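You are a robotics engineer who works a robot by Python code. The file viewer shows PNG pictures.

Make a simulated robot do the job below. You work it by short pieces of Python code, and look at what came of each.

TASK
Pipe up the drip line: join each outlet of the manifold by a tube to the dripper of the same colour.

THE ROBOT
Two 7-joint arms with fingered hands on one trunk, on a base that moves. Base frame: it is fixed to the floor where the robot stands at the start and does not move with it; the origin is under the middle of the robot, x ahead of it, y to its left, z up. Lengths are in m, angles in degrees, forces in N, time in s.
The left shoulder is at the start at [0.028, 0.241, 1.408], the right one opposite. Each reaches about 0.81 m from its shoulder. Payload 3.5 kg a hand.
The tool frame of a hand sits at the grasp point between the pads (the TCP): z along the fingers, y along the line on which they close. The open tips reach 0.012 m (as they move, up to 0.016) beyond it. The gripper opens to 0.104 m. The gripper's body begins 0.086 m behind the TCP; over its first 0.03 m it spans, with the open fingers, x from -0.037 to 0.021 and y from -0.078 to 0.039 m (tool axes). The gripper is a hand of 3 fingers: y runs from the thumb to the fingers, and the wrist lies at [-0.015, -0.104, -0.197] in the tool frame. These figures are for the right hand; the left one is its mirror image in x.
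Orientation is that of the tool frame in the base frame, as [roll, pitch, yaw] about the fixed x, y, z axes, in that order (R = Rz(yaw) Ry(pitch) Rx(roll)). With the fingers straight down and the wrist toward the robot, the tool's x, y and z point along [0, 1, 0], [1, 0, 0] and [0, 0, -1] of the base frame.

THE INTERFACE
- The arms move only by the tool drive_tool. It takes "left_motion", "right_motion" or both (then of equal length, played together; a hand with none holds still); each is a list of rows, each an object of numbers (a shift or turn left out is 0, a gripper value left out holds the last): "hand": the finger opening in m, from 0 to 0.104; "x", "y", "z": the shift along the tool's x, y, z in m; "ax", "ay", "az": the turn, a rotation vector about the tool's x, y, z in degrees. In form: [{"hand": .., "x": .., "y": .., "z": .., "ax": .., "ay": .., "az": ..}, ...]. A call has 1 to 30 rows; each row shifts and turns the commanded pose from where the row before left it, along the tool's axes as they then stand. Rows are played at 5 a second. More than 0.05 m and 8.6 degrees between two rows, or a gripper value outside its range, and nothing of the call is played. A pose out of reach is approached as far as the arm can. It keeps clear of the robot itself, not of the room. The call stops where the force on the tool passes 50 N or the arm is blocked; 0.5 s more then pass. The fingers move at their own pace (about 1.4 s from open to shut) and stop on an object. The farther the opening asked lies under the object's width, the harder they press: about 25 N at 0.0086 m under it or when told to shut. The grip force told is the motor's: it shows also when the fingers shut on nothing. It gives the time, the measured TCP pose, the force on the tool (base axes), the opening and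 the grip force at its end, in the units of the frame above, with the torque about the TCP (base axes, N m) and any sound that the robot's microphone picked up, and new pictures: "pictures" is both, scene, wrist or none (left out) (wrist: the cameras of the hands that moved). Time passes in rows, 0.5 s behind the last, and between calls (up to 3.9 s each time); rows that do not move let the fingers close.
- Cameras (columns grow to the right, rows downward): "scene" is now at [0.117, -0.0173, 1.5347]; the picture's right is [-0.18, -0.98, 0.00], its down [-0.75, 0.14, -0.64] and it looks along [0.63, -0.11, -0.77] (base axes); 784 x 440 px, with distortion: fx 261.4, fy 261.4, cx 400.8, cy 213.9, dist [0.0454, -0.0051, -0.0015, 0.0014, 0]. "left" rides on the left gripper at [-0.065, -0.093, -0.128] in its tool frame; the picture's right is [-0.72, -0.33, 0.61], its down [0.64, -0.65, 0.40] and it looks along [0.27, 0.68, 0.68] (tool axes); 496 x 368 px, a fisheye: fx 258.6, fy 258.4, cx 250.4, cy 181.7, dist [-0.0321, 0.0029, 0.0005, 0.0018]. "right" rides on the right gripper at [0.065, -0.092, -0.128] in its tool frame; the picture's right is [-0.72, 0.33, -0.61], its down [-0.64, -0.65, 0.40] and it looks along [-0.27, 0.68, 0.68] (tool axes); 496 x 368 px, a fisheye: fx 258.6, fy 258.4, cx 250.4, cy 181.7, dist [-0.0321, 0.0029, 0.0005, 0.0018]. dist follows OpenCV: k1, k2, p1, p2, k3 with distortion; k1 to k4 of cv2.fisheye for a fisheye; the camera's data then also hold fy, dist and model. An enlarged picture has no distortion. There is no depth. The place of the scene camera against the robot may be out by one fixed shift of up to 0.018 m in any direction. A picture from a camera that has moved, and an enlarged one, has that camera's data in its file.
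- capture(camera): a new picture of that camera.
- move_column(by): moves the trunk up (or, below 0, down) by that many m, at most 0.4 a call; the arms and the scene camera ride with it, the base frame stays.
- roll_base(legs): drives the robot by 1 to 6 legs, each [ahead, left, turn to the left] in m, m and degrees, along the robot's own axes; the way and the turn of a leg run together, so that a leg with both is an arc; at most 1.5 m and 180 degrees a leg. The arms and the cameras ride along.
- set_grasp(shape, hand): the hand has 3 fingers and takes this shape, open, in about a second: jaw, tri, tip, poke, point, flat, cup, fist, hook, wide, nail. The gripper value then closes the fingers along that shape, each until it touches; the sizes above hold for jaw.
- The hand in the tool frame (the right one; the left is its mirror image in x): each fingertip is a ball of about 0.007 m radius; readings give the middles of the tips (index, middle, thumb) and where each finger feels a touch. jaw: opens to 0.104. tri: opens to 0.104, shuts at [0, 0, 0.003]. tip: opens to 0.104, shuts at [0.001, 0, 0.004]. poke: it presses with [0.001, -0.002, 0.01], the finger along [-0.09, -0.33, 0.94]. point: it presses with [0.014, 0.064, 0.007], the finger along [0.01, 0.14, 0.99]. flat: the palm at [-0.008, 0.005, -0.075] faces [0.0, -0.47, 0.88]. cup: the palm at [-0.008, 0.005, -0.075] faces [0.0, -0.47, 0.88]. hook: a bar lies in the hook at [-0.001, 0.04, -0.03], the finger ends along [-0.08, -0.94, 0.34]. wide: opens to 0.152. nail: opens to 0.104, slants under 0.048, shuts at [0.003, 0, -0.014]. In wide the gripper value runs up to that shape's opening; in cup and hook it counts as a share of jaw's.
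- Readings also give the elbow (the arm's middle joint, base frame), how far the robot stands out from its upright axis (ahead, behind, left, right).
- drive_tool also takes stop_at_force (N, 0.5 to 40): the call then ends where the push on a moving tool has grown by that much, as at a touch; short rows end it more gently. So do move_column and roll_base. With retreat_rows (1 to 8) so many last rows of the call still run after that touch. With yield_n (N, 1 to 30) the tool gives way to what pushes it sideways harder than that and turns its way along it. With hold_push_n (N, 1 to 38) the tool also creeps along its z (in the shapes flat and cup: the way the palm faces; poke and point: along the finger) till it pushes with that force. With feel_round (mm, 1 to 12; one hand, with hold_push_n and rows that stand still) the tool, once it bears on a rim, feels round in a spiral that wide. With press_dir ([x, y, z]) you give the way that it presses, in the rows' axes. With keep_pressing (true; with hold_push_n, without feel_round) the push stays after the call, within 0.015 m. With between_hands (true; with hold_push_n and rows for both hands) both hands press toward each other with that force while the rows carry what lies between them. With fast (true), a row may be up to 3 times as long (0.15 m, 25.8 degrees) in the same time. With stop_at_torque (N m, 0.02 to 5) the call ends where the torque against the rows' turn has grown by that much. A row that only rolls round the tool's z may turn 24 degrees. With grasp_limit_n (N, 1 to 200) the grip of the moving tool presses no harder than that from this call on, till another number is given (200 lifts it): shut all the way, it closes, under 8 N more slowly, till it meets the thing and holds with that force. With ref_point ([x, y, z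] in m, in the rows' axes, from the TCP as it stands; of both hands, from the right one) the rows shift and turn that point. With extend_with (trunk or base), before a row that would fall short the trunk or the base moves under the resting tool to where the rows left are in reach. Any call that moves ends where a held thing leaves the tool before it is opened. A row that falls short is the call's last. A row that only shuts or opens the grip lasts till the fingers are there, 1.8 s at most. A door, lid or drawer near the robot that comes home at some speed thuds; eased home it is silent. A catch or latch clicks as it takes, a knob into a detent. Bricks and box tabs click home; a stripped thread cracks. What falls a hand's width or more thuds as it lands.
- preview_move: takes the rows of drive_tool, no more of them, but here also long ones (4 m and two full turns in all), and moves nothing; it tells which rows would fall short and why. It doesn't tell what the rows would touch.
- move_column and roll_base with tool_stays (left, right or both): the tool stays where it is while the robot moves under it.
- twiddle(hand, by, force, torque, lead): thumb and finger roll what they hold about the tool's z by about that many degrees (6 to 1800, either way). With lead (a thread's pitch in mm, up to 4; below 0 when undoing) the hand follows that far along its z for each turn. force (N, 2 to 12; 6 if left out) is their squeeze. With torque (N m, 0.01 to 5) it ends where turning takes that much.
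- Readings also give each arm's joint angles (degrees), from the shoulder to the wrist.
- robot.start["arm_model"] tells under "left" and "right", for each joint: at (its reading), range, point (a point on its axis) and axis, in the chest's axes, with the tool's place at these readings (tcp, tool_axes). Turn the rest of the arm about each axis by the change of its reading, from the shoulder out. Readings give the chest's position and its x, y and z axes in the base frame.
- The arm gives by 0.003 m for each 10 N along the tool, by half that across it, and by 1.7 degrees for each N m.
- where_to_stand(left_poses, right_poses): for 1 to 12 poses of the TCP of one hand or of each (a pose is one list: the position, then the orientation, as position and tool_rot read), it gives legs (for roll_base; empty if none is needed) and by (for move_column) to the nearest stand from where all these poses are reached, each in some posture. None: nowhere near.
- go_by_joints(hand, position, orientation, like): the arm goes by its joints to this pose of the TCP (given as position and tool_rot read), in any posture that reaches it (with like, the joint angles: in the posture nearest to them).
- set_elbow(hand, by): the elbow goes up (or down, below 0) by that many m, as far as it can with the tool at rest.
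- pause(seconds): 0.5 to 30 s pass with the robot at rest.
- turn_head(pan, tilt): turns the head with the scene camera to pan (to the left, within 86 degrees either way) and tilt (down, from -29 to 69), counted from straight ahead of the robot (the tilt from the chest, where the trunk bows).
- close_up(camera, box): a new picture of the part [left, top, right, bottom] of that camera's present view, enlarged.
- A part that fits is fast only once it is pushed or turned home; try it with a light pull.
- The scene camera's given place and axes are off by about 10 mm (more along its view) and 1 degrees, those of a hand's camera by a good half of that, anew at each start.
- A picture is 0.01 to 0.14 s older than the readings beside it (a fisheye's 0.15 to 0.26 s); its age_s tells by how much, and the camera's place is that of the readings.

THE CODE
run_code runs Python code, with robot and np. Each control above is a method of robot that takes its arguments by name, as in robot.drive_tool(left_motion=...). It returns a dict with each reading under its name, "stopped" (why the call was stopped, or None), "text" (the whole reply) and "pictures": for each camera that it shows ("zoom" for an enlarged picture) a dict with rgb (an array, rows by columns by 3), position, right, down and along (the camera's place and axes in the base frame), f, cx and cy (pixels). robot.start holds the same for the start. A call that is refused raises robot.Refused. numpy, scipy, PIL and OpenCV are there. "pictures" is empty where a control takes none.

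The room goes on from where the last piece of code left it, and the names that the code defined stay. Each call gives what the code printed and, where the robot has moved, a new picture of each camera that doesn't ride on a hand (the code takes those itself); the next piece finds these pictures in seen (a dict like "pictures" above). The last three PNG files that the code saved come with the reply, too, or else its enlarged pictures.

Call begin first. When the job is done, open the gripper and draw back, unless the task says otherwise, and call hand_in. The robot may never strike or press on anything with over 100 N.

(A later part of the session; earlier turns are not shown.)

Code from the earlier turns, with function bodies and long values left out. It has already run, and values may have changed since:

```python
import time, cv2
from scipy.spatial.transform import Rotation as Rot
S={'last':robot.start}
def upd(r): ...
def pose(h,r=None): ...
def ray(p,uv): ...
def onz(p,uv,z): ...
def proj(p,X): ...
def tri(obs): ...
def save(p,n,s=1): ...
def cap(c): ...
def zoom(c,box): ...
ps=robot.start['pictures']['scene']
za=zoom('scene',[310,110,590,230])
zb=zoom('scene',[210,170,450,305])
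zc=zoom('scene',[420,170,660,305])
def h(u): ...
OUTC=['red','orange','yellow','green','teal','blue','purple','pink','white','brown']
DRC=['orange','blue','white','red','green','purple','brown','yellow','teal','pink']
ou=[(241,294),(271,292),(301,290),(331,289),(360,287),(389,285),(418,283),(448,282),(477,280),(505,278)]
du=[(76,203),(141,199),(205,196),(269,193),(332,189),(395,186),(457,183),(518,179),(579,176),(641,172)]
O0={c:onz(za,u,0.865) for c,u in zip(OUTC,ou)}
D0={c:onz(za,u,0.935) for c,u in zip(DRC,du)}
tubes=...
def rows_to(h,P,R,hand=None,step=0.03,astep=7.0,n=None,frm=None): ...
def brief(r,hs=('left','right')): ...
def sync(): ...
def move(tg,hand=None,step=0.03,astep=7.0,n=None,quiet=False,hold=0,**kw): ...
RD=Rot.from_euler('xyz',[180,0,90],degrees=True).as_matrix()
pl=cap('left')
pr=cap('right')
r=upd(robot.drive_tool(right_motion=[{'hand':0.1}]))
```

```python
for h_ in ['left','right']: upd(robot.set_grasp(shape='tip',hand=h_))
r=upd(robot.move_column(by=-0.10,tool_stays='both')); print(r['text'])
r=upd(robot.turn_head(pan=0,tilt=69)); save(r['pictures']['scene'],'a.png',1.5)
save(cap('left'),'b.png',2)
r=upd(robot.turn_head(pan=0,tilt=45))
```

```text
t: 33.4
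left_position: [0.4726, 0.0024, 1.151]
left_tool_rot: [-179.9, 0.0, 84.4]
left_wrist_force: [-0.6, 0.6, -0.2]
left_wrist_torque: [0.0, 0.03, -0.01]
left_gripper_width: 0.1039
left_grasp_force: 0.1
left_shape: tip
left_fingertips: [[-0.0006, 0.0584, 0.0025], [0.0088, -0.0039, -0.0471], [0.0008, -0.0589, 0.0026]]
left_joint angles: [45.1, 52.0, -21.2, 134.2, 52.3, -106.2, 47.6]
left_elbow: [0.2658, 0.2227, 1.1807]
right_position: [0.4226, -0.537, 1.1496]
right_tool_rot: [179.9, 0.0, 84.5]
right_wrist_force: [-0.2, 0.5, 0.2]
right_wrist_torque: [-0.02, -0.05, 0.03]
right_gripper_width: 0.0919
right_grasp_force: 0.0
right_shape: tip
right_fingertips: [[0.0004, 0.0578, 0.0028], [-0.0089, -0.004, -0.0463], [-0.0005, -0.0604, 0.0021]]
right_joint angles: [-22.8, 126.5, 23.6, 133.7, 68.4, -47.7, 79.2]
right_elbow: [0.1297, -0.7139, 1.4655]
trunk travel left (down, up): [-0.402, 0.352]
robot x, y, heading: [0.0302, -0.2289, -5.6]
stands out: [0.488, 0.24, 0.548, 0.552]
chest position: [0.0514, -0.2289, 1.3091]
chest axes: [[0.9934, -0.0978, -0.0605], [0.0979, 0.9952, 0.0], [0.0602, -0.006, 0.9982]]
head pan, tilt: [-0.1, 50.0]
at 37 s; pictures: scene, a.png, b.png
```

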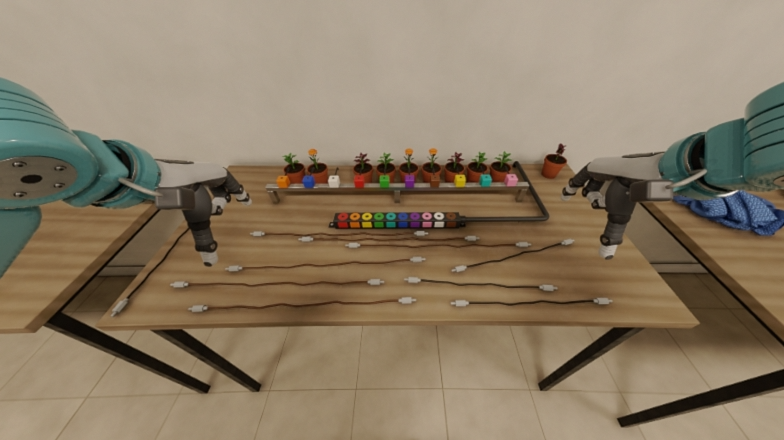

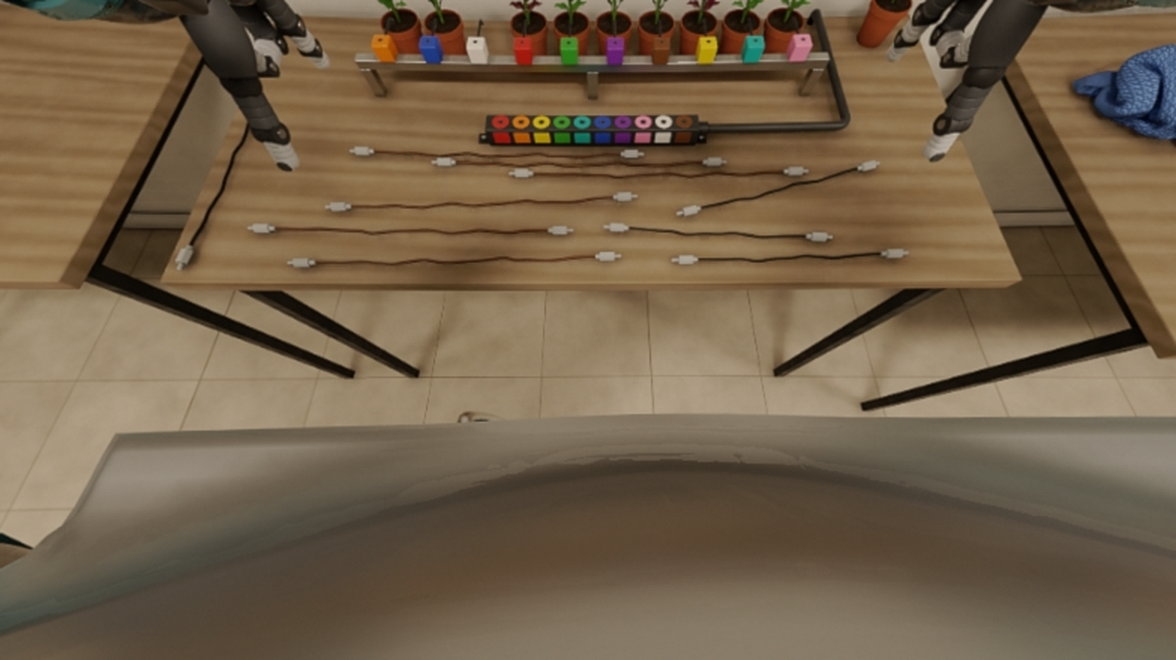

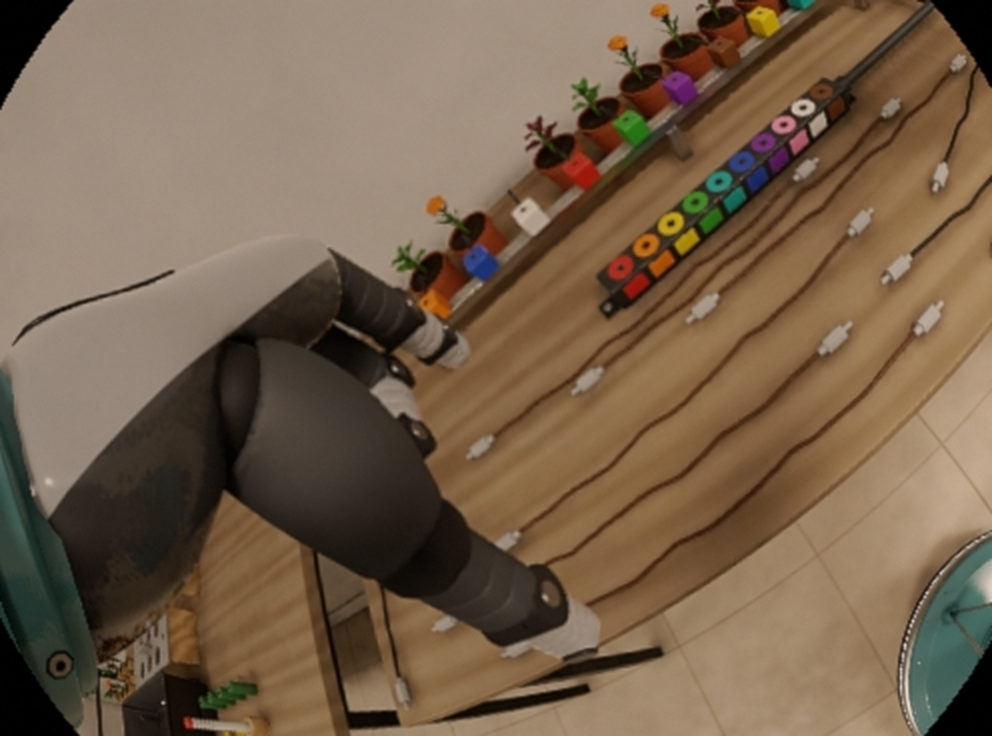

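```python
TH=np.radians(-5.6); RT=Rot.from_euler('z',TH).as_matrix(); OT=np.array([0.03,-0.229,0])
def W(X,Y=None,z=None):
    v=np.array(X,float) if Y is None else np.array([X,Y,z],float)
    return OT+RT@v
def Tf(p): return (np.array(p,float)-OT)@RT
DOWN=np.array([0,0,-1.]);UP=-DOWN
def e_(deg): a=np.radians(deg)+TH; return np.array([np.cos(a),np.sin(a),0])
SG={'right':1,'left':-1}
ALPHA=50
def Rins(h,psi,al=None):
    a=np.radians(ALPHA if al is None else al);e=e_(psi)
    z=np.cos(a)*e+np.sin(a)*DOWN; x=SG[h]*(np.cos(a)*DOWN-np.sin(a)*e)
    return np.stack([x,np.cross(z,x),z],1)
def Rpick(h,phi,al=None):
    a=np.radians(ALPHA if al is None else al);d=e_(phi)
    z=np.sin(a)*d+np.cos(a)*DOWN; x=SG[h]*(np.cos(a)*d+np.sin(a)*UP)
    return np.stack([x,np.cross(z,x),z],1)
def eul(R): return Rot.from_matrix(R).as_euler('xyz',degrees=True)
r=upd(robot.roll_base(legs=[[0.08,0,0]])); print(r['robot x, y, heading'],r['stopped'])
for c in OUTC: print(c,Tf(O0[c]),Tf(D0[c]))
def prev(h,poses):
    frm=pose(h);rows=[]
    for P,R in poses:
        rows+=rows_to(h,P,R,n=1,frm=frm);frm=(np.array(P),R)
    return robot.preview_move(**{h+'_motion':rows})['text']
for psi in [-90,-60,-30,0]:
  for Y in [0.2,-0.1,-0.35]:
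    print(psi,Y,prev('right',[(W(0.55,-0.2,1.05),Rins('right',psi)),(W(0.73,Y,0.88),Rins('right',psi)),(W(0.83,Y,0.95),Rins('right',psi))]).split('\n')[:-1])
```

```text
[0.1041, -0.2321, -5.6] None
red [0.7107 0.1884 0.865 ] [0.8175 0.1446 0.935 ]
orange [0.7111 0.1508 0.865 ] [0.8172 0.3871 0.935 ]
yellow [0.7116 0.1131 0.865 ] [ 0.8203 -0.1789  0.935 ]
green [0.7103 0.0754 0.865 ] [0.8191 0.0638 0.935 ]
teal [0.7109 0.0386 0.865 ] [ 0.8201 -0.2597  0.935 ]
blue [0.7115 0.0016 0.865 ] [0.8185 0.3062 0.935 ]
purple [ 0.7121 -0.0355  0.865 ] [ 0.8187 -0.0175  0.935 ]
pink [ 0.7108 -0.0737  0.865 ] [ 0.8219 -0.3434  0.935 ]
white [ 0.7114 -0.1112  0.865 ] [0.818  0.2257 0.935 ]
brown [ 0.712  -0.1476  0.865 ] [ 0.8185 -0.0982  0.935 ]
-90 0.2 ['right hand would fall short: row 1, 2, 3 (row 1: joint 1, 2 at its end (1 is at the shoulder); short by 0.038 m and 11.0 degrees; no clear posture reaches the last pose from here; it does with the base 0.212 m ahead and 0.212 to the left and the trunk moved by -0.15; with extend_with the robot looks for a place from which the rows are in reach)']
-90 -0.1 ['right hand would fall short: row 1, 2, 3 (row 1: joint 1, 2 at its end (1 is at the shoulder); short by 0.038 m and 11.0 degrees; the last pose is in reach with the trunk moved by -0.3 m; with extend_with the robot looks for a place from which the rows are in reach)']
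-90 -0.35 ['right hand would fall short: row 1, 2, 3 (row 1: joint 1, 2 at its end (1 is at the shoulder); short by 0.038 m and 11.0 degrees; the last pose is in reach with the trunk moved by -0.25 m; with extend_with the robot looks for a place from which the rows are in reach)']
-60 0.2 ['right hand would fall short: row 1, 2, 3 (row 1: joint 1, 2 at its end (1 is at the shoulder); short by 0.007 m and 2.0 degrees; no clear posture reaches the last pose from here; it does with the base 0.141 m ahead and 0.141 to the left and the trunk moved by -0.15; with extend_with the robot looks for a place from which the rows are in reach)']
-60 -0.1 ['right hand would fall short: row 1, 2, 3 (row 1: joint 1, 2 at its end (1 is at the shoulder); short by 0.007 m and 2.0 degrees; the last pose is in reach with the trunk moved by -0.2 m; with extend_with the robot looks for a place from which the rows are in reach)']
-60 -0.35 ['right hand would fall short: row 1, 2, 3 (row 1: joint 1, 2 at its end (1 is at the shoulder); short by 0.007 m and 2.0 degrees; the last pose is in reach with the trunk moved by -0.15 m; with extend_with the robot looks for a place from which the rows are in reach)']
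-30 0.2 ['right hand would fall short: row 2, 3 (row 2: joint 1, 2 at its end (1 is at the shoulder); short by 0.413 m and 0.0 degrees; no clear posture reaches the last pose from here; it does with the base 0.071 m ahead and 0.071 to the left and the trunk moved by -0.3; with extend_with the robot looks for a place from which the rows are in reach)']
-30 -0.1 ['right hand would fall short: row 2, 3 (row 2: joint 1, 2 at its end (1 is at the shoulder); short by 0.205 m and 0.0 degrees; the last pose is in reach with the trunk moved by -0.15 m; with extend_with the robot looks for a place from which the rows are in reach)']
-30 -0.35 ['right hand would fall short: row 2, 3 (row 2: joint 1, 2 at its end (1 is at the shoulder); short by 0.152 m and 0.0 degrees; the last pose is in reach with the trunk moved by -0.15 m; with extend_with the robot looks for a place from which the rows are in reach)']
0 0.2 ['right hand would fall short: row 2, 3 (row 2: joint 1, 2 at its end (1 is at the shoulder); short by 0.372 m and 0.0 degrees; no clear posture reaches the last pose from here; it does with the base 0.1 m ahead and 0.0 to the left and the trunk moved by -0.3; with extend_with the robot looks for a place from which the rows are in reach)']
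0 -0.1 ['right hand would fall short: row 2, 3 (row 2: joint 1, 2 at its end (1 is at the shoulder); short by 0.176 m and 0.0 degrees; the last pose is in reach with the trunk moved by -0.2 m; with extend_with the robot looks for a place from which the rows are in reach)']
0 -0.35 ['right hand would fall short: row 2, 3 (row 2: joint 1, 2 at its end (1 is at the shoulder); short by 0.154 m and 0.0 degrees; the last pose is in reach with the trunk moved by -0.2 m; with extend_with the robot looks for a place from which the rows are in reach)']
at 42 s; pictures: scene
```

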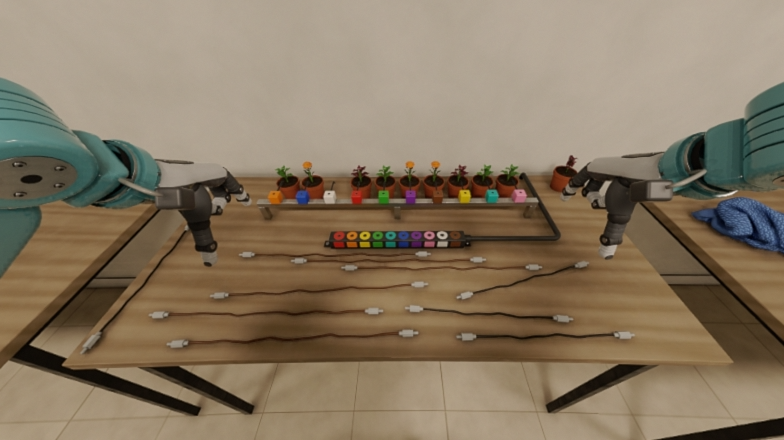

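```python
AM=robot.start['arm_model']
def fk(h,q,full=False):
    m=AM[h];R=np.eye(3);t=np.zeros(3);ax=[];pt=[]
    for i in range(7):
        a=np.array(m['axis'][i]);a/=np.linalg.norm(a);p=np.array(m['point'][i])
        ax.append(R@a);pt.append(R@p+t)
        th=np.radians(q[i]-m['at'][i]);K=np.array([[0,-a[2],a[1]],[a[2],0,-a[0]],[-a[1],a[0],0]])
        Ri=np.eye(3)+np.sin(th)*K+(1-np.cos(th))*K@K
        t=R@(p-Ri@p)+t;R=R@Ri
    P=R@np.array(m['tcp'])+t;Rt=R@np.array(m['tool_axes']).T
    return (P,Rt,np.array(ax),np.array(pt)) if full else (P,Rt)
def chest(r=None):
    r=r or S['last'];return np.array(r['chest position']),np.array(r['chest axes']).T
for h_ in ['left','right']:
    c,Rc=chest();P,R=fk(h_,S['last'][h_+'_joint angles']);print(c+Rc@P-pose(h_)[0],np.abs(Rc@R-pose(h_)[1]).max())
QN=np.array([30,35,-20,85,0,0,0.])
def ik(h,P,R,ch=None,q0=None,it=80,wn=0.15):
    c,Rc=ch or chest();Pl=Rc.T@(P-c);Rl=Rc.T@R
    rg=np.array(AM[h]['range']);q=np.array(q0 if q0 is not None else S['last'][h+'_joint angles'],float);mid=rg.mean(1);hw=(rg[:,1]-rg[:,0])/2
    for k in range(it):
        p,Rt,ax,pt=fk(h,q,True)
        e=np.r_[Pl-p,0.2*Rot.from_matrix(Rl@Rt.T).as_rotvec()]
        J=np.vstack([np.cross(ax,p-pt).T,0.2*ax.T])
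        Ji=J.T@np.linalg.inv(J@J.T+1e-4*np.eye(6))
        g=-((q-mid)/hw)**3*wn*(k<it-15)
        dq=Ji@e+(np.eye(7)-Ji@J)@g
        dq*=min(1,0.3/np.abs(dq).max())
        q=np.clip(q+np.degrees(dq),rg[:,0],rg[:,1])
    return q,np.linalg.norm(e),np.minimum(q-rg[:,0],rg[:,1]-q).min(),c+Rc@pt[3]
def chest_at(X,Y,z,pitch=None):
    pitch=np.radians(1.3+(1.409-z)*22) if pitch is None else pitch
    return W(X+0.008+(1.409-z)*0.135,Y,z),RT@Rot.from_euler('y',pitch).as_matrix()
ch=chest_at(0.15,0,1.2)
for nm,P,R in [('pick',W(0.47,-0.15,0.84),Rpick('right',90)),('pick',W(0.67,0.0,0.84),Rpick('right',90))]+[('ins%d'%psi,W(X,Y,z),Rins('right',psi)) for psi in [-60,-30,0,30] for X,Y,z in [(0.71,0.0,0.88),(0.82,0.0,0.95),(0.82,-0.3,0.95)]]:
    q,e,m,el=ik('right',P,R,ch,q0=[30,45,-20,90,0,-40,0]);print(nm,Tf(P),q.round(0),round(e,4),round(m),Tf(el))
```

```text
[ 0.0008 -0.0006 -0.0028] 0.0014078287799851456
[ 0.0012 -0.0003 -0.0022] 0.0008297000473696585
pick [ 0.47 -0.15  0.84] [-23.  47. -12. 130.  51. -29.  41.] 0.0 14 [ 0.1308 -0.4567  0.9995]
pick [0.67 0.   0.84] [ 29.  20. -41.  93.  38. -39.  54.] 0.0 43 [ 0.341  -0.3273  0.9409]
ins-60 [0.71 0.   0.88] [ 50.  -4. -61.  79. -12. -87.  15.] 0.0 19 [ 0.4256 -0.1926  0.9946]
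ins-60 [ 0.82 -0.    0.95] [ 75. -11. -66.  47.   9. -72.  14.] 0.0 12 [ 0.4823 -0.1583  1.1042]
ins-60 [ 0.82 -0.3   0.95] [ 60.  33. -47.  83.  19. -67.  -7.] 0.0 48 [ 0.4317 -0.3857  1.057 ]
ins-30 [0.71 0.   0.88] [ 51.  12. -63.  94.   7. -67.  -5.] 0.0 35 [ 0.4269 -0.2757  0.9934]
ins-30 [ 0.82 -0.    0.95] [ 71.   5. -65.  68.  26. -57. -13.] 0.0 28 [ 0.4856 -0.2431  1.0808]
ins-30 [ 0.82 -0.3   0.95] [ 60.  43. -48.  81.  55. -48. -46.] 0.0 63 [ 0.4081 -0.4309  1.0763]
ins0 [0.71 0.   0.88] [ 54.  22. -63.  93.  42. -47. -42.] 0.0 45 [ 0.4315 -0.3305  1.0165]
ins0 [ 0.82 -0.    0.95] [ 71.  11. -60.  63.  64. -47. -63.] 0.0 34 [ 0.4848 -0.2754  1.0841]
ins0 [ 0.82 -0.3   0.95] [  61.   36.  -34.   60.   87.  -64. -104.] 0.0 51 [ 0.4273 -0.407   1.0747]
ins30 [0.71 0.   0.88] [  57.   20.  -55.   76.   85.  -56. -100.] 0.0 43 [ 0.4423 -0.3202  1.0257]
ins30 [ 0.82 -0.    0.95] [  79.   -3.  -38.   22.   84.  -70. -127.] 0.0 20 [ 0.4999 -0.2083  1.1309]
ins30 [ 0.82 -0.3   0.95] [  79.   26.  -37.   21.   94.  -90. -146.] 0.0236 19 [ 0.4936 -0.332   1.1695]
at 42 s; pictures: none, as the robot has not moved
```

```python
def gbj(h,P,R,like=None):
    kw={} if like is None else {'like':[float(x) for x in like]}
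    r=upd(robot.go_by_joints(hand=h,position=[float(x) for x in P],orientation=[float(x) for x in eul(R)],**kw));print(brief(r,(h,)),r[h+'_joint angles'],Tf(r[h+'_elbow']));return r
P=W(0.55,-0.33,1.08);R=Rpick('right',60,30)
q,e,m,el=ik('right',P,R,q0=[30,45,-20,90,0,-40,0]);print(q,e,m,Tf(el))
r=gbj('right',P,R,q)
P=W(0.45,0.33,1.08);R=Rpick('left',-165,50)
q,e,m,el=ik('left',P,R,q0=[30,45,-20,90,0,-40,0]);print(q,e,m,Tf(el))
print(prev('left',[(P,R)]))
```

```text
[ 10.8028  63.2476  -5.4334 125.0381  45.0627 -67.1329  76.4891] 1.326760476672989e-16 18.96187223338208 [ 0.1674 -0.5066  1.1719]
t=46.0 stopped=None
 right p=[0.5465, -0.6108, 1.0801] rot=[-179.7, -30.0, 54.5] F=[-0.3, 0.0, -0.4] T=[0.01, 0.0, 0.02] w=0.0919 g=0.1 [11.3, 63.1, -5.8, 124.6, 45.4, -67.2, 76.0] [ 0.1689 -0.5076  1.1723]
[  60.6963   52.9632  -54.2549   63.627   125.3031 -111.2216  -41.6139] 3.0748537701099295e-16 3.7783759664675927 [0.2987 0.4691 1.2106]
every row is in reach
left fingertips at the last pose, as now bent (base frame): [[0.517, -0.003, 1.079], [0.55, 0.066, 1.103], [0.498, 0.113, 1.078]]
at 46 s; pictures: scene
```

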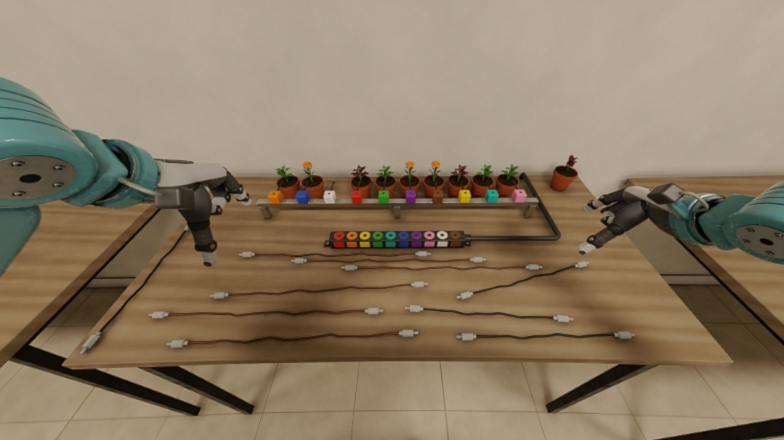

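```python
r=move({'left':(W(0.45,0.33,1.06),Rpick('left',-150,45))})
r=upd(robot.move_column(by=-0.10,tool_stays='both',stop_at_force=10)); print(r['text'])
save(cap('left'),'a.png',2)
```

```text
t=50.8 stopped=None
 left p=[0.5101, 0.0524, 1.0597] rot=[179.3, 45.0, 23.9] F=[-0.1, 0.1, -0.7] T=[-0.01, -0.01, 0.02] w=0.1039 g=0.1
  err mm [ 0.  -3.1 -0.3] deg 0.49
t: 57.7
left_position: [0.5089, 0.0539, 1.0615]
left_tool_rot: [179.7, 44.9, 24.2]
left_wrist_force: [0.4, -0.5, 0.5]
left_wrist_torque: [0.0, 0.0, -0.02]
left_gripper_width: 0.1039
left_grasp_force: 0.1
left_shape: tip
left_fingertips: [[-0.0001, 0.0579, 0.002], [0.0088, -0.0039, -0.0471], [0.0008, -0.0589, 0.0026]]
left_joint angles: [43.7, 58.1, -13.6, 87.8, 121.2, -108.7, -15.1]
left_elbow: [0.3436, 0.2353, 1.0868]
right_position: [0.5461, -0.6108, 1.0806]
right_tool_rot: [-179.8, -30.0, 54.6]
right_wrist_force: [-0.3, -0.1, 0.2]
right_wrist_torque: [0.04, 0.01, 0.02]
right_gripper_width: 0.0919
right_grasp_force: 0.1
right_shape: tip
right_fingertips: [[0.0004, 0.0578, 0.0028], [-0.0089, -0.004, -0.0463], [-0.0005, -0.0604, 0.0021]]
right_joint angles: [25.1, 70.2, 1.2, 130.3, 60.3, -79.5, 78.4]
right_elbow: [0.1795, -0.77, 1.1188]
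trunk travel left (down, up): [-0.302, 0.452]
robot x, y, heading: [0.1044, -0.2321, -5.6]
stands out: [0.533, 0.24, 0.568, 0.6]
chest position: [0.153, -0.239, 1.2097]
chest axes: [[0.9874, -0.0972, -0.1249], [0.0979, 0.9952, 0.0], [0.1243, -0.0122, 0.9922]]
head pan, tilt: [-0.1, 45.0]
at 58 s; pictures: scene, a.png
```

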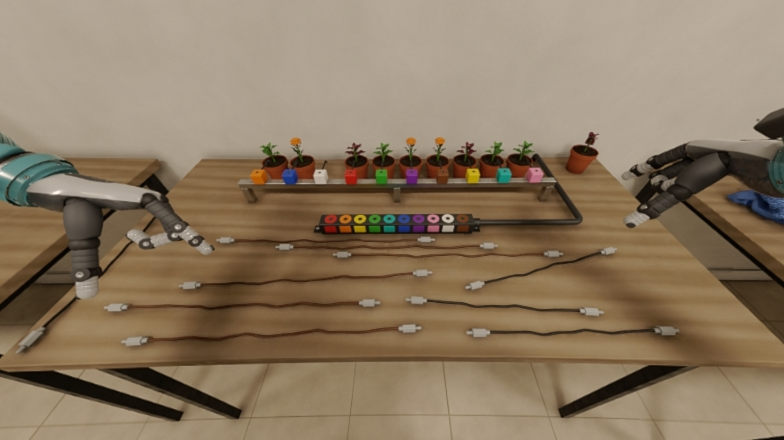

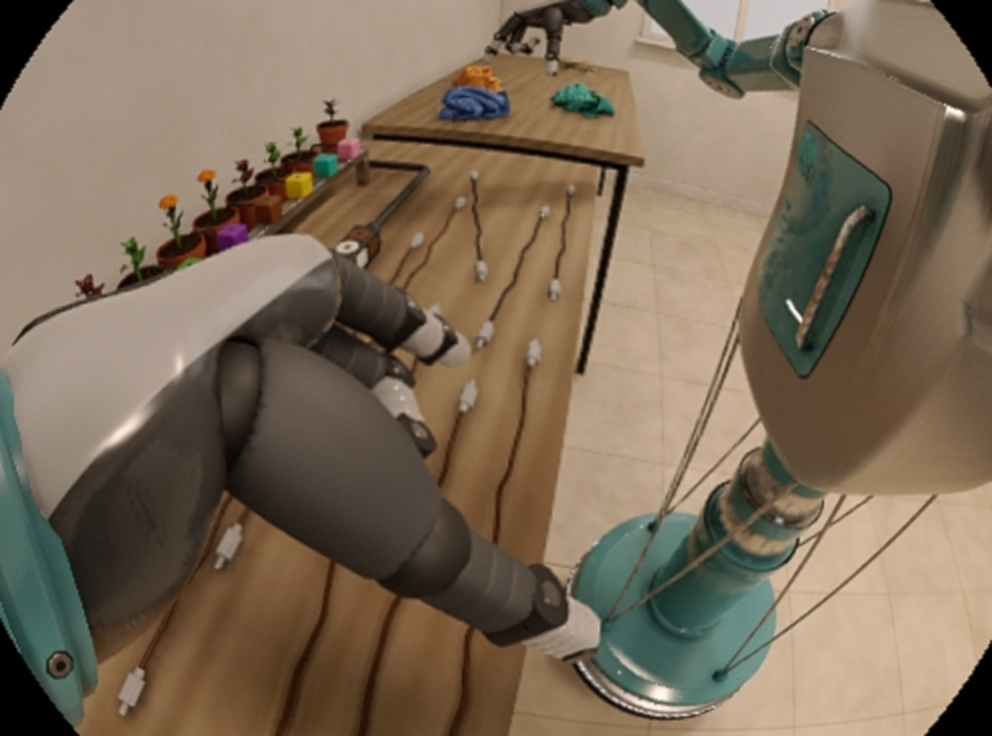

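```python
r=move({'left':(W(0.52,0.38,1.08),Rpick('left',-70,30))})
r=upd(robot.roll_base(legs=[[0.05,0,0]],stop_at_force=10)); print(r['robot x, y, heading'],r['stopped'],Tf(r['chest position']))
r=move({'right':(W(0.68,-0.05,1.0),Rins('right',-20))},hand={'right':0.02});print(r['right_joint angles'],Tf(r['right_elbow']))
upd(robot.pause(seconds=0.5))
p=cap('right');save(p,'a.png',2)
def zoomat(c,X,half,p=None):
    p=p or cap(c);u=proj(p,X);return zoom(c,[u[0]-half,u[1]-half,u[0]+half,u[1]+half])
z1=zoomat('right',O0['green'],45,p);z2=zoomat('right',D0['green'],45,p)
save(np.hstack([z1['rgb'],z2['rgb']]),'b.png',2);print(z1['rgb'].shape,{k:v for k,v in z1.items() if k!='rgb'})
```

```text
t=63.2 stopped=None
 left p=[0.5851, 0.0988, 1.0771] rot=[-179.8, 29.9, 104.5] F=[1.2, -0.3, -0.4] T=[-0.01, -0.01, -0.02] w=0.1039 g=0.1
  err mm [ 0.5  0.4 -2.9] deg 0.2
[0.1585, -0.2424, -5.7] None [0.1727 0.0029 1.2091]
t=68.7 stopped=None
 right p=[0.7012, -0.3441, 0.999] rot=[-179.7, 40.4, 154.9] F=[0.0, 0.6, 0.4] T=[-0.03, -0.02, 0.03] w=0.0189 g=0.1
  err mm [-0.7  1.  -1. ] deg 0.55
[67.8, 28.3, -64.6, 112.7, 32.4, -70.7, -8.9] [ 0.441  -0.36    1.0814]
(496, 496, 3) {'position': array([ 0.5421, -0.37  ,  1.0569]), 'right': array([0.2775, 0.2298, 0.9328]), 'down': array([ 0.3984, -0.9111,  0.1059]), 'along': array([ 0.8742,  0.3422, -0.3444]), 'f': 1164.8, 'cx': 629.1, 'cy': 567.0, 'age_s': 0.183}
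at 69 s; pictures: scene, a.png, b.png
```

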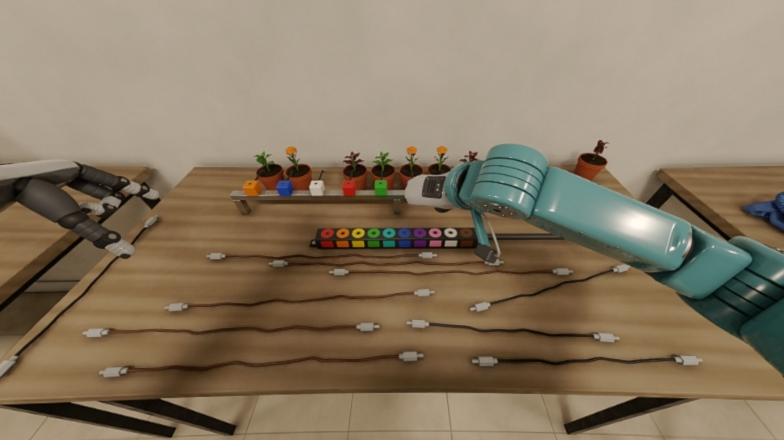

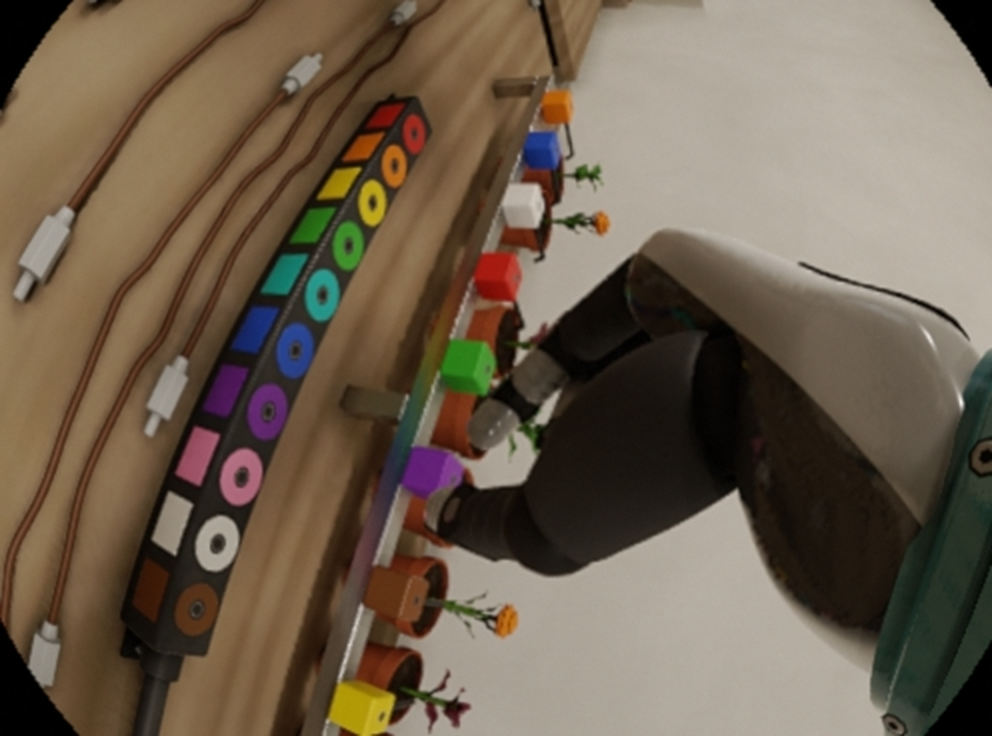

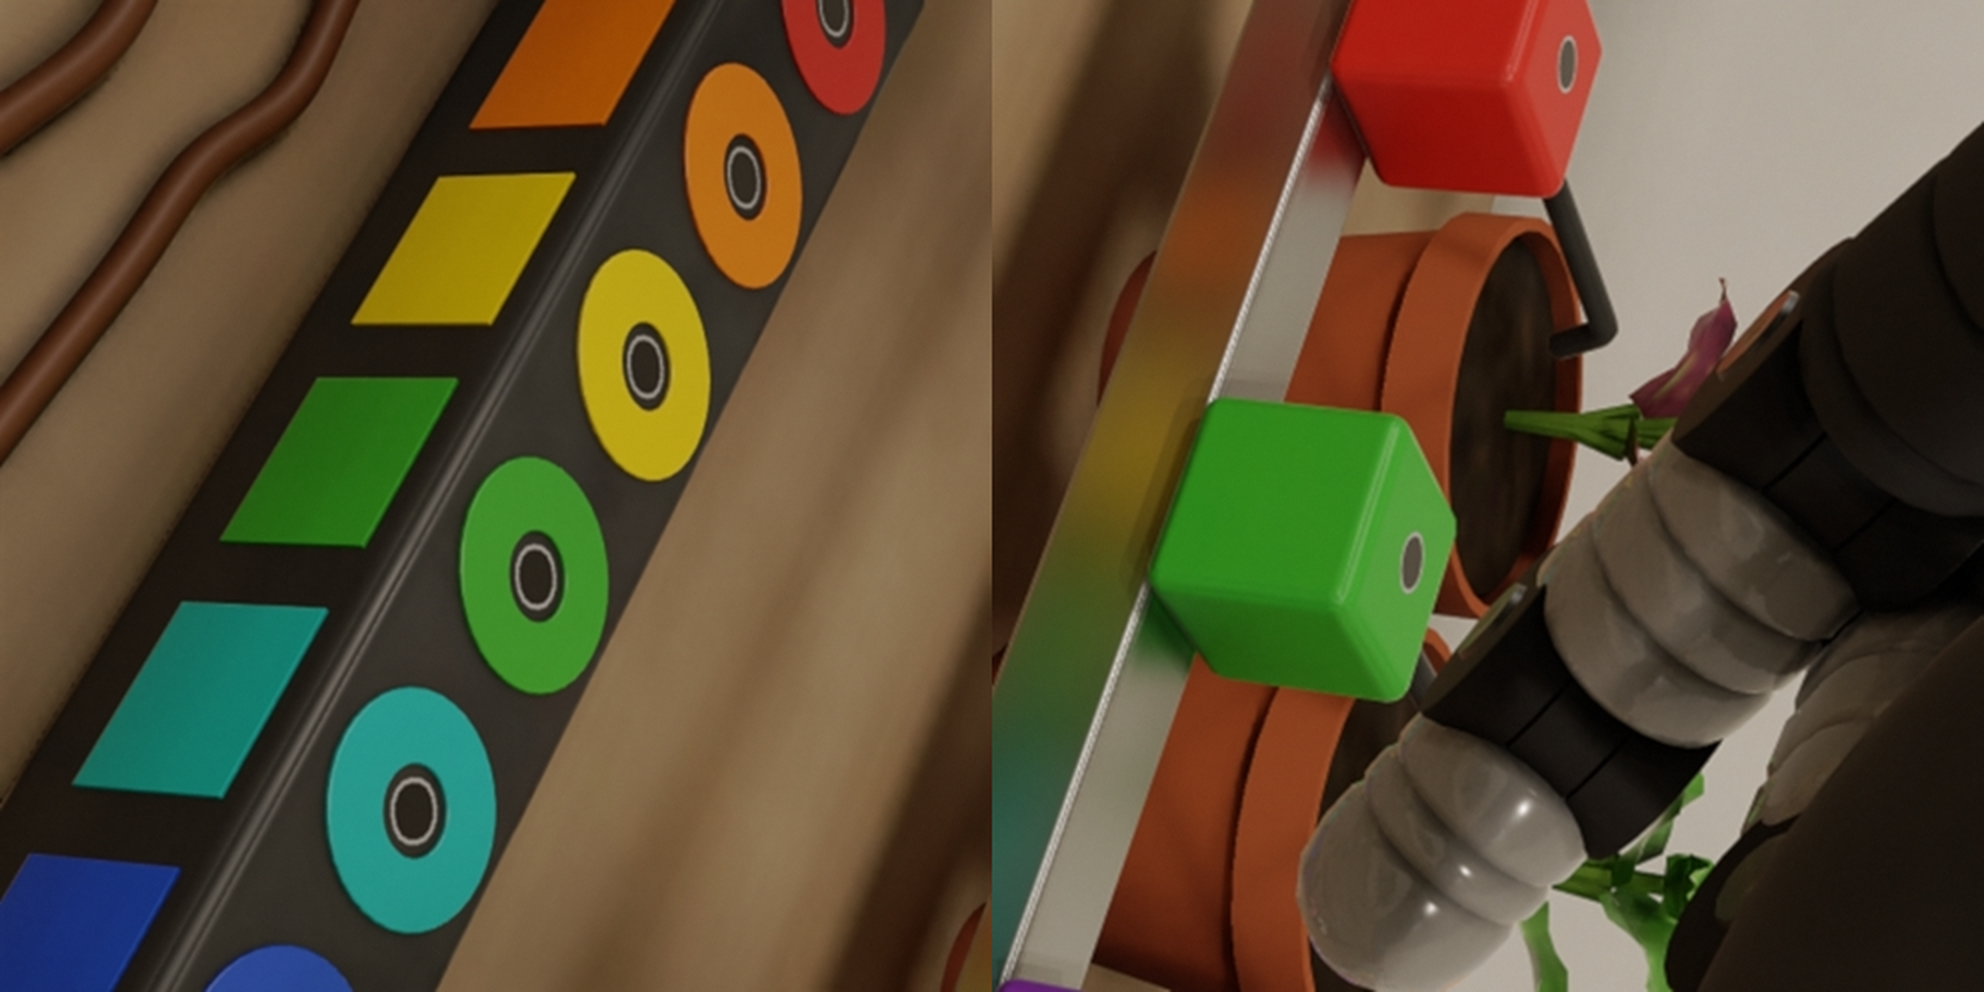

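```python
from scipy import ndimage as ndi
from scipy.optimize import least_squares
CAL={c:np.zeros(6) for c in ['left','right','scene']}
def axes(p):
    M=np.stack([p['right'],p['down'],p['along']],1);u,_,v=np.linalg.svd(M);return u@v
def fix(p,c,cal=None):
    cal=CAL[c] if cal is None else cal
    raw=p.get('raw',p);q=dict(raw);q['raw']=raw;M=axes(raw)
    q['position']=np.array(raw['position'])+M@cal[:3];M2=M@Rot.from_rotvec(cal[3:6]).as_matrix()
    q['right'],q['down'],q['along']=M2.T;q['cam']=c
    return q
def capf(c): return fix(cap(c),c)
SZ={'left':(496,368),'right':(496,368),'scene':(784,440)}
def zoomw(c,X,rad,p=None,minhalf=30):
    """enlarged picture round world point X with radius rad (m)"""
    p=p or capf(c);X=np.array(X);u=proj(p,X);d=np.linalg.norm(X-p['position'])
    half=max(minhalf,rad/d*p['f']*1.1);w,hh=SZ[c]
    if (X-p['position'])@p['along']<0.3*d or not(8<u[0]<w-8 and 8<u[1]<hh-8): return None
    hx=half*(784/443 if c=='scene' else 1)
    return fix(zoom(c,[max(0,u[0]-hx),max(0,u[1]-half),min(w,u[0]+hx),min(hh,u[1]+half)]),c)
def rect(p,C,hx=0.025,hy=None,res=0.00025,ex=None,ey=None):
    """top view in the table frame: picture right = -Y, picture up = +X"""
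    hy=hy or hx;ex=-e_(90) if ex is None else ex;ey=-e_(0) if ey is None else ey
    a=np.arange(-round(hx/res),round(hx/res)+1)*res;b=np.arange(-round(hy/res),round(hy/res)+1)*res
    G=np.array(C)+a[None,:,None]*ex+b[:,None,None]*ey
    u=proj(p,G.reshape(-1,3)).reshape(len(b),len(a),2).astype(np.float32)
    return cv2.remap(p['rgb'],u[...,0],u[...,1],cv2.INTER_LINEAR),G
def disc(r0,r1,res=0.00025):
    n=int(r1/res)+1;y,x=np.mgrid[-n:n+1,-n:n+1];d=np.hypot(x,y)*res;k=((d>=r0)&(d<=r1)).astype(np.float32);return k/k.sum()
def findsock(z,C,search=0.016):
    im,G=rect(z,C,search+0.012);f=im.astype(np.float32)
    ki=disc(0,0.0022);kr=disc(0.0068,0.010)
    mi=cv2.filter2D(f,-1,ki);mr=cv2.filter2D(f,-1,kr);sd=np.sqrt(np.maximum(0,cv2.filter2D(f*f,-1,kr)-mr*mr).sum(2))
    sc=np.linalg.norm(mr-mi,axis=2)-2.5*sd-1.0*(mi.max(2)-mi.min(2))
    sc[np.linalg.norm(G-C,axis=2)>search]=-999; sc[mr.max(2)<mi.max(2)]=-999
    i,j=np.unravel_index(sc.argmax(),sc.shape);s=sc[i,j]
    if s<12: return None,im,s
    col=mr[i,j];d=np.linalg.norm(f-col,axis=2);con=np.linalg.norm(mi[i,j]-col)
    m=(d>0.45*con)&(np.linalg.norm(G-G[i,j],axis=2)<0.0085);m=ndi.binary_fill_holes(ndi.binary_closing(m,iterations=2))
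    lab,_=ndi.label(m)
    if lab[i,j]==0: return None,im,s
    m=lab==lab[i,j];X=G[m].mean(0);ev=np.sqrt(np.linalg.eigvalsh(np.cov(G[m][:,:2].T)))*2
    if ev[1]/ev[0]>1.25 or ev[1]>0.0068: return None,im,s
    im=im.copy();cy,cx=ndi.center_of_mass(m);cv2.drawMarker(im,(int(round(cx)),int(round(cy))),(0,255,255),cv2.MARKER_CROSS,14)
    return X,im,(s,ev)
SOCK={('o',c):O0[c].copy() for c in OUTC};SOCK.update({('d',c):D0[c].copy() for c in DRC})
OBS=[];VIEW=[]
def observe(c,keys=None,search=0.016,record=True,maxd=0.45):
    p=capf(c);ims=[];out={};vid=len(VIEW)
    if record: VIEW.append((c,S['last']))
    for k in keys or SOCK:
        C=SOCK[k];v=C-p['position'];d=np.linalg.norm(v)
        if -v[2]/d<0.3 or (c!='scene' and d>maxd): continue
        z=zoomw(c,C,0.03,p)
        if z is None: continue
        X,im,s=findsock(z,C,search);ims.append(cv2.resize(im,(110,110)))
        if X is not None:
            out[k]=X
            if record: OBS.append((vid,c,k,{kk:vv for kk,vv in z['raw'].items() if kk!='rgb'},proj(z,X)))
    while len(ims)<20: ims.append(np.zeros((110,110,3),np.uint8))
    return out,np.hstack(ims)
t0=time.time()
o1,i1=observe('right');o2,i2=observe('scene');o3,i3=observe('left');print(time.time()-t0)
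for o in (o1,o2,o3): print({k:((v-SOCK[k])*1000).round(1)[:2] for k,v in o.items()})
save(np.vstack([i1,i2,i3]),'a.png')
```

```text
39.05731391906738
{('o', 'red'): array([ 0.5, -7.2]), ('o', 'orange'): array([-0.2, -6.2]), ('o', 'yellow'): array([-1.1, -5.1]), ('o', 'green'): array([-0.2, -4.2]), ('o', 'teal'): array([-1.2, -3.9]), ('o', 'blue'): array([-2.3, -3.5]), ('o', 'purple'): array([-3.2, -2.8]), ('o', 'pink'): array([-2.4, -1.3]), ('o', 'white'): array([-3.4, -0.4]), ('o', 'brown'): array([-4.4, -0.5])}
{('o', 'red'): array([  0.7, -10.7]), ('o', 'orange'): array([ 0.4, -9.9]), ('o', 'yellow'): array([ 0.2, -9.3]), ('o', 'green'): array([ 1.8, -8.8]), ('o', 'teal'): array([ 1.4, -9. ]), ('o', 'blue'): array([ 1.1, -9.1]), ('o', 'purple'): array([ 0.8, -9. ]), ('o', 'pink'): array([ 2.3, -8. ]), ('o', 'white'): array([ 1.9, -7.7]), ('o', 'brown'): array([ 1.5, -8.5]), ('d', 'orange'): array([ -5.2, -14.8]), ('d', 'blue'): array([ -5.8, -13.6]), ('d', 'white'): array([ -4.7, -13.2]), ('d', 'red'): array([ -3.5, -12.3]), ('d', 'green'): array([ -4.4, -11.7])}
{}
at 69 s; pictures: none, as the robot has not moved
```

View /workdir/runs/start0/a.png

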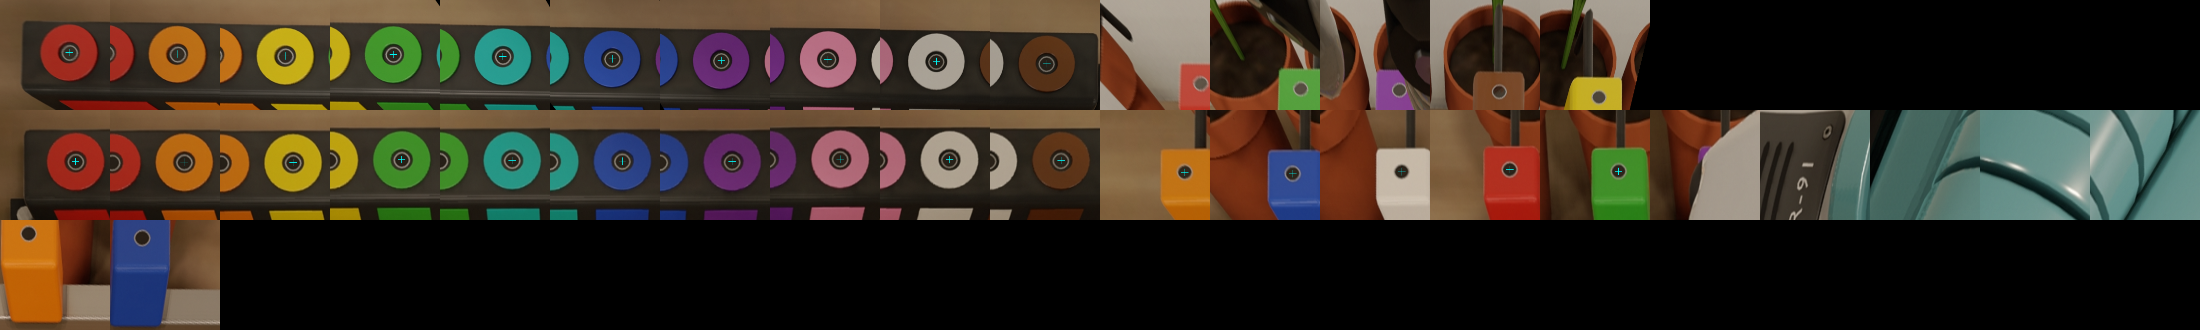

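```python
def settle(t=0.5): return upd(robot.pause(seconds=t))
ims=[]
for P,R in [(W(0.74,-0.18,1.10),Rins('right',-10,65)),(W(0.72,-0.05,1.08),Rins('right',-50,60)),(W(0.66,-0.15,1.05),Rpick('right',100,5)),(W(0.74,-0.28,1.08),Rpick('right',90,25)),(W(0.72,-0.02,1.05),Rpick('right',90,45)),(W(0.64,-0.06,0.96),Rpick('right',110,45))]:
    print(prev('right',[(P,R)]).split('\n')[0])
    r=move({'right':(P,R)},hold=2);print(r['right_joint angles'],Tf(r['right_elbow']))
    o,i=observe('right');ims.append(i);print(len(o))
save(np.vstack([np.vstack([i[:,:1100],i[:,1100:]]) for i in ims]),'a.png')
```

```text
every row is in reach
t=71.6 stopped=None
 right p=[0.7518, -0.4807, 1.0987] rot=[179.7, 24.9, 163.9] F=[-0.6, 0.3, 0.3] T=[0.0, -0.02, 0.0] w=0.0189 g=0.0
  err mm [ 2.9 -0.3 -1.3] deg 0.47
[82.5, 37.3, -50.6, 83.8, 82.3, -75.1, -48.8] [ 0.4448 -0.4028  1.1603]
8
every row is in reach
t=73.5 stopped=None
 right p=[0.7391, -0.3483, 1.0819] rot=[180.0, 30.1, 124.7] F=[0.0, -0.1, -0.4] T=[0.02, 0.0, -0.01] w=0.0189 g=0.1
  err mm [-2.6  0.7  1.9] deg 0.32
[87.3, 16.3, -67.1, 94.6, 39.5, -89.6, 16.5] [ 0.4854 -0.2972  1.1639]
17
every row is in reach
t=75.5 stopped=None
 right p=[0.6721, -0.4425, 1.0491] rot=[-179.8, -5.3, 94.3] F=[-0.3, 0.5, 1.2] T=[0.0, 0.0, -0.02] w=0.0189 g=0.2
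  err mm [-0.1  0.2 -0.9] deg 0.37
[70.0, 37.4, -47.4, 111.6, 51.7, -92.1, 47.0] [ 0.4255 -0.4045  1.1079]
13
every row is in reach
t=77.2 stopped=None
 right p=[0.7382, -0.5819, 1.0796] rot=[-180.0, -24.8, 84.5] F=[0.1, 1.2, 0.5] T=[0.0, -0.01, 0.0] w=0.0189 g=0.1
  err mm [-0.9 -2.  -0.4] deg 0.22
[67.8, 45.4, -31.9, 85.0, 68.4, -78.3, 30.4] [ 0.3971 -0.4425  1.1183]
8
every row is in reach
t=79.5 stopped=None
 right p=[0.745, -0.3176, 1.0526] rot=[-179.7, -45.0, 83.9] F=[0.0, 0.6, 0.0] T=[0.0, 0.0, 0.03] w=0.0189 g=0.1
  err mm [0.4 1.6 2.6] deg 0.36
[59.8, 22.0, -39.8, 96.4, 48.9, -66.4, 63.6] [ 0.4331 -0.3342  1.0524]
10
every row is in reach
t=80.9 stopped=None
 right p=[0.6633, -0.3532, 0.9592] rot=[179.2, -45.3, 105.4] F=[0.3, 1.0, 0.8] T=[0.01, 0.03, 0.01] w=0.0189 g=0.2
  err mm [ 2.2 -2.  -0.8] deg 0.77
[45.6, 34.1, -38.7, 99.0, 74.4, -56.9, 30.8] [ 0.3694 -0.3894  1.0161]
8
at 81 s; pictures: scene, a.png
```

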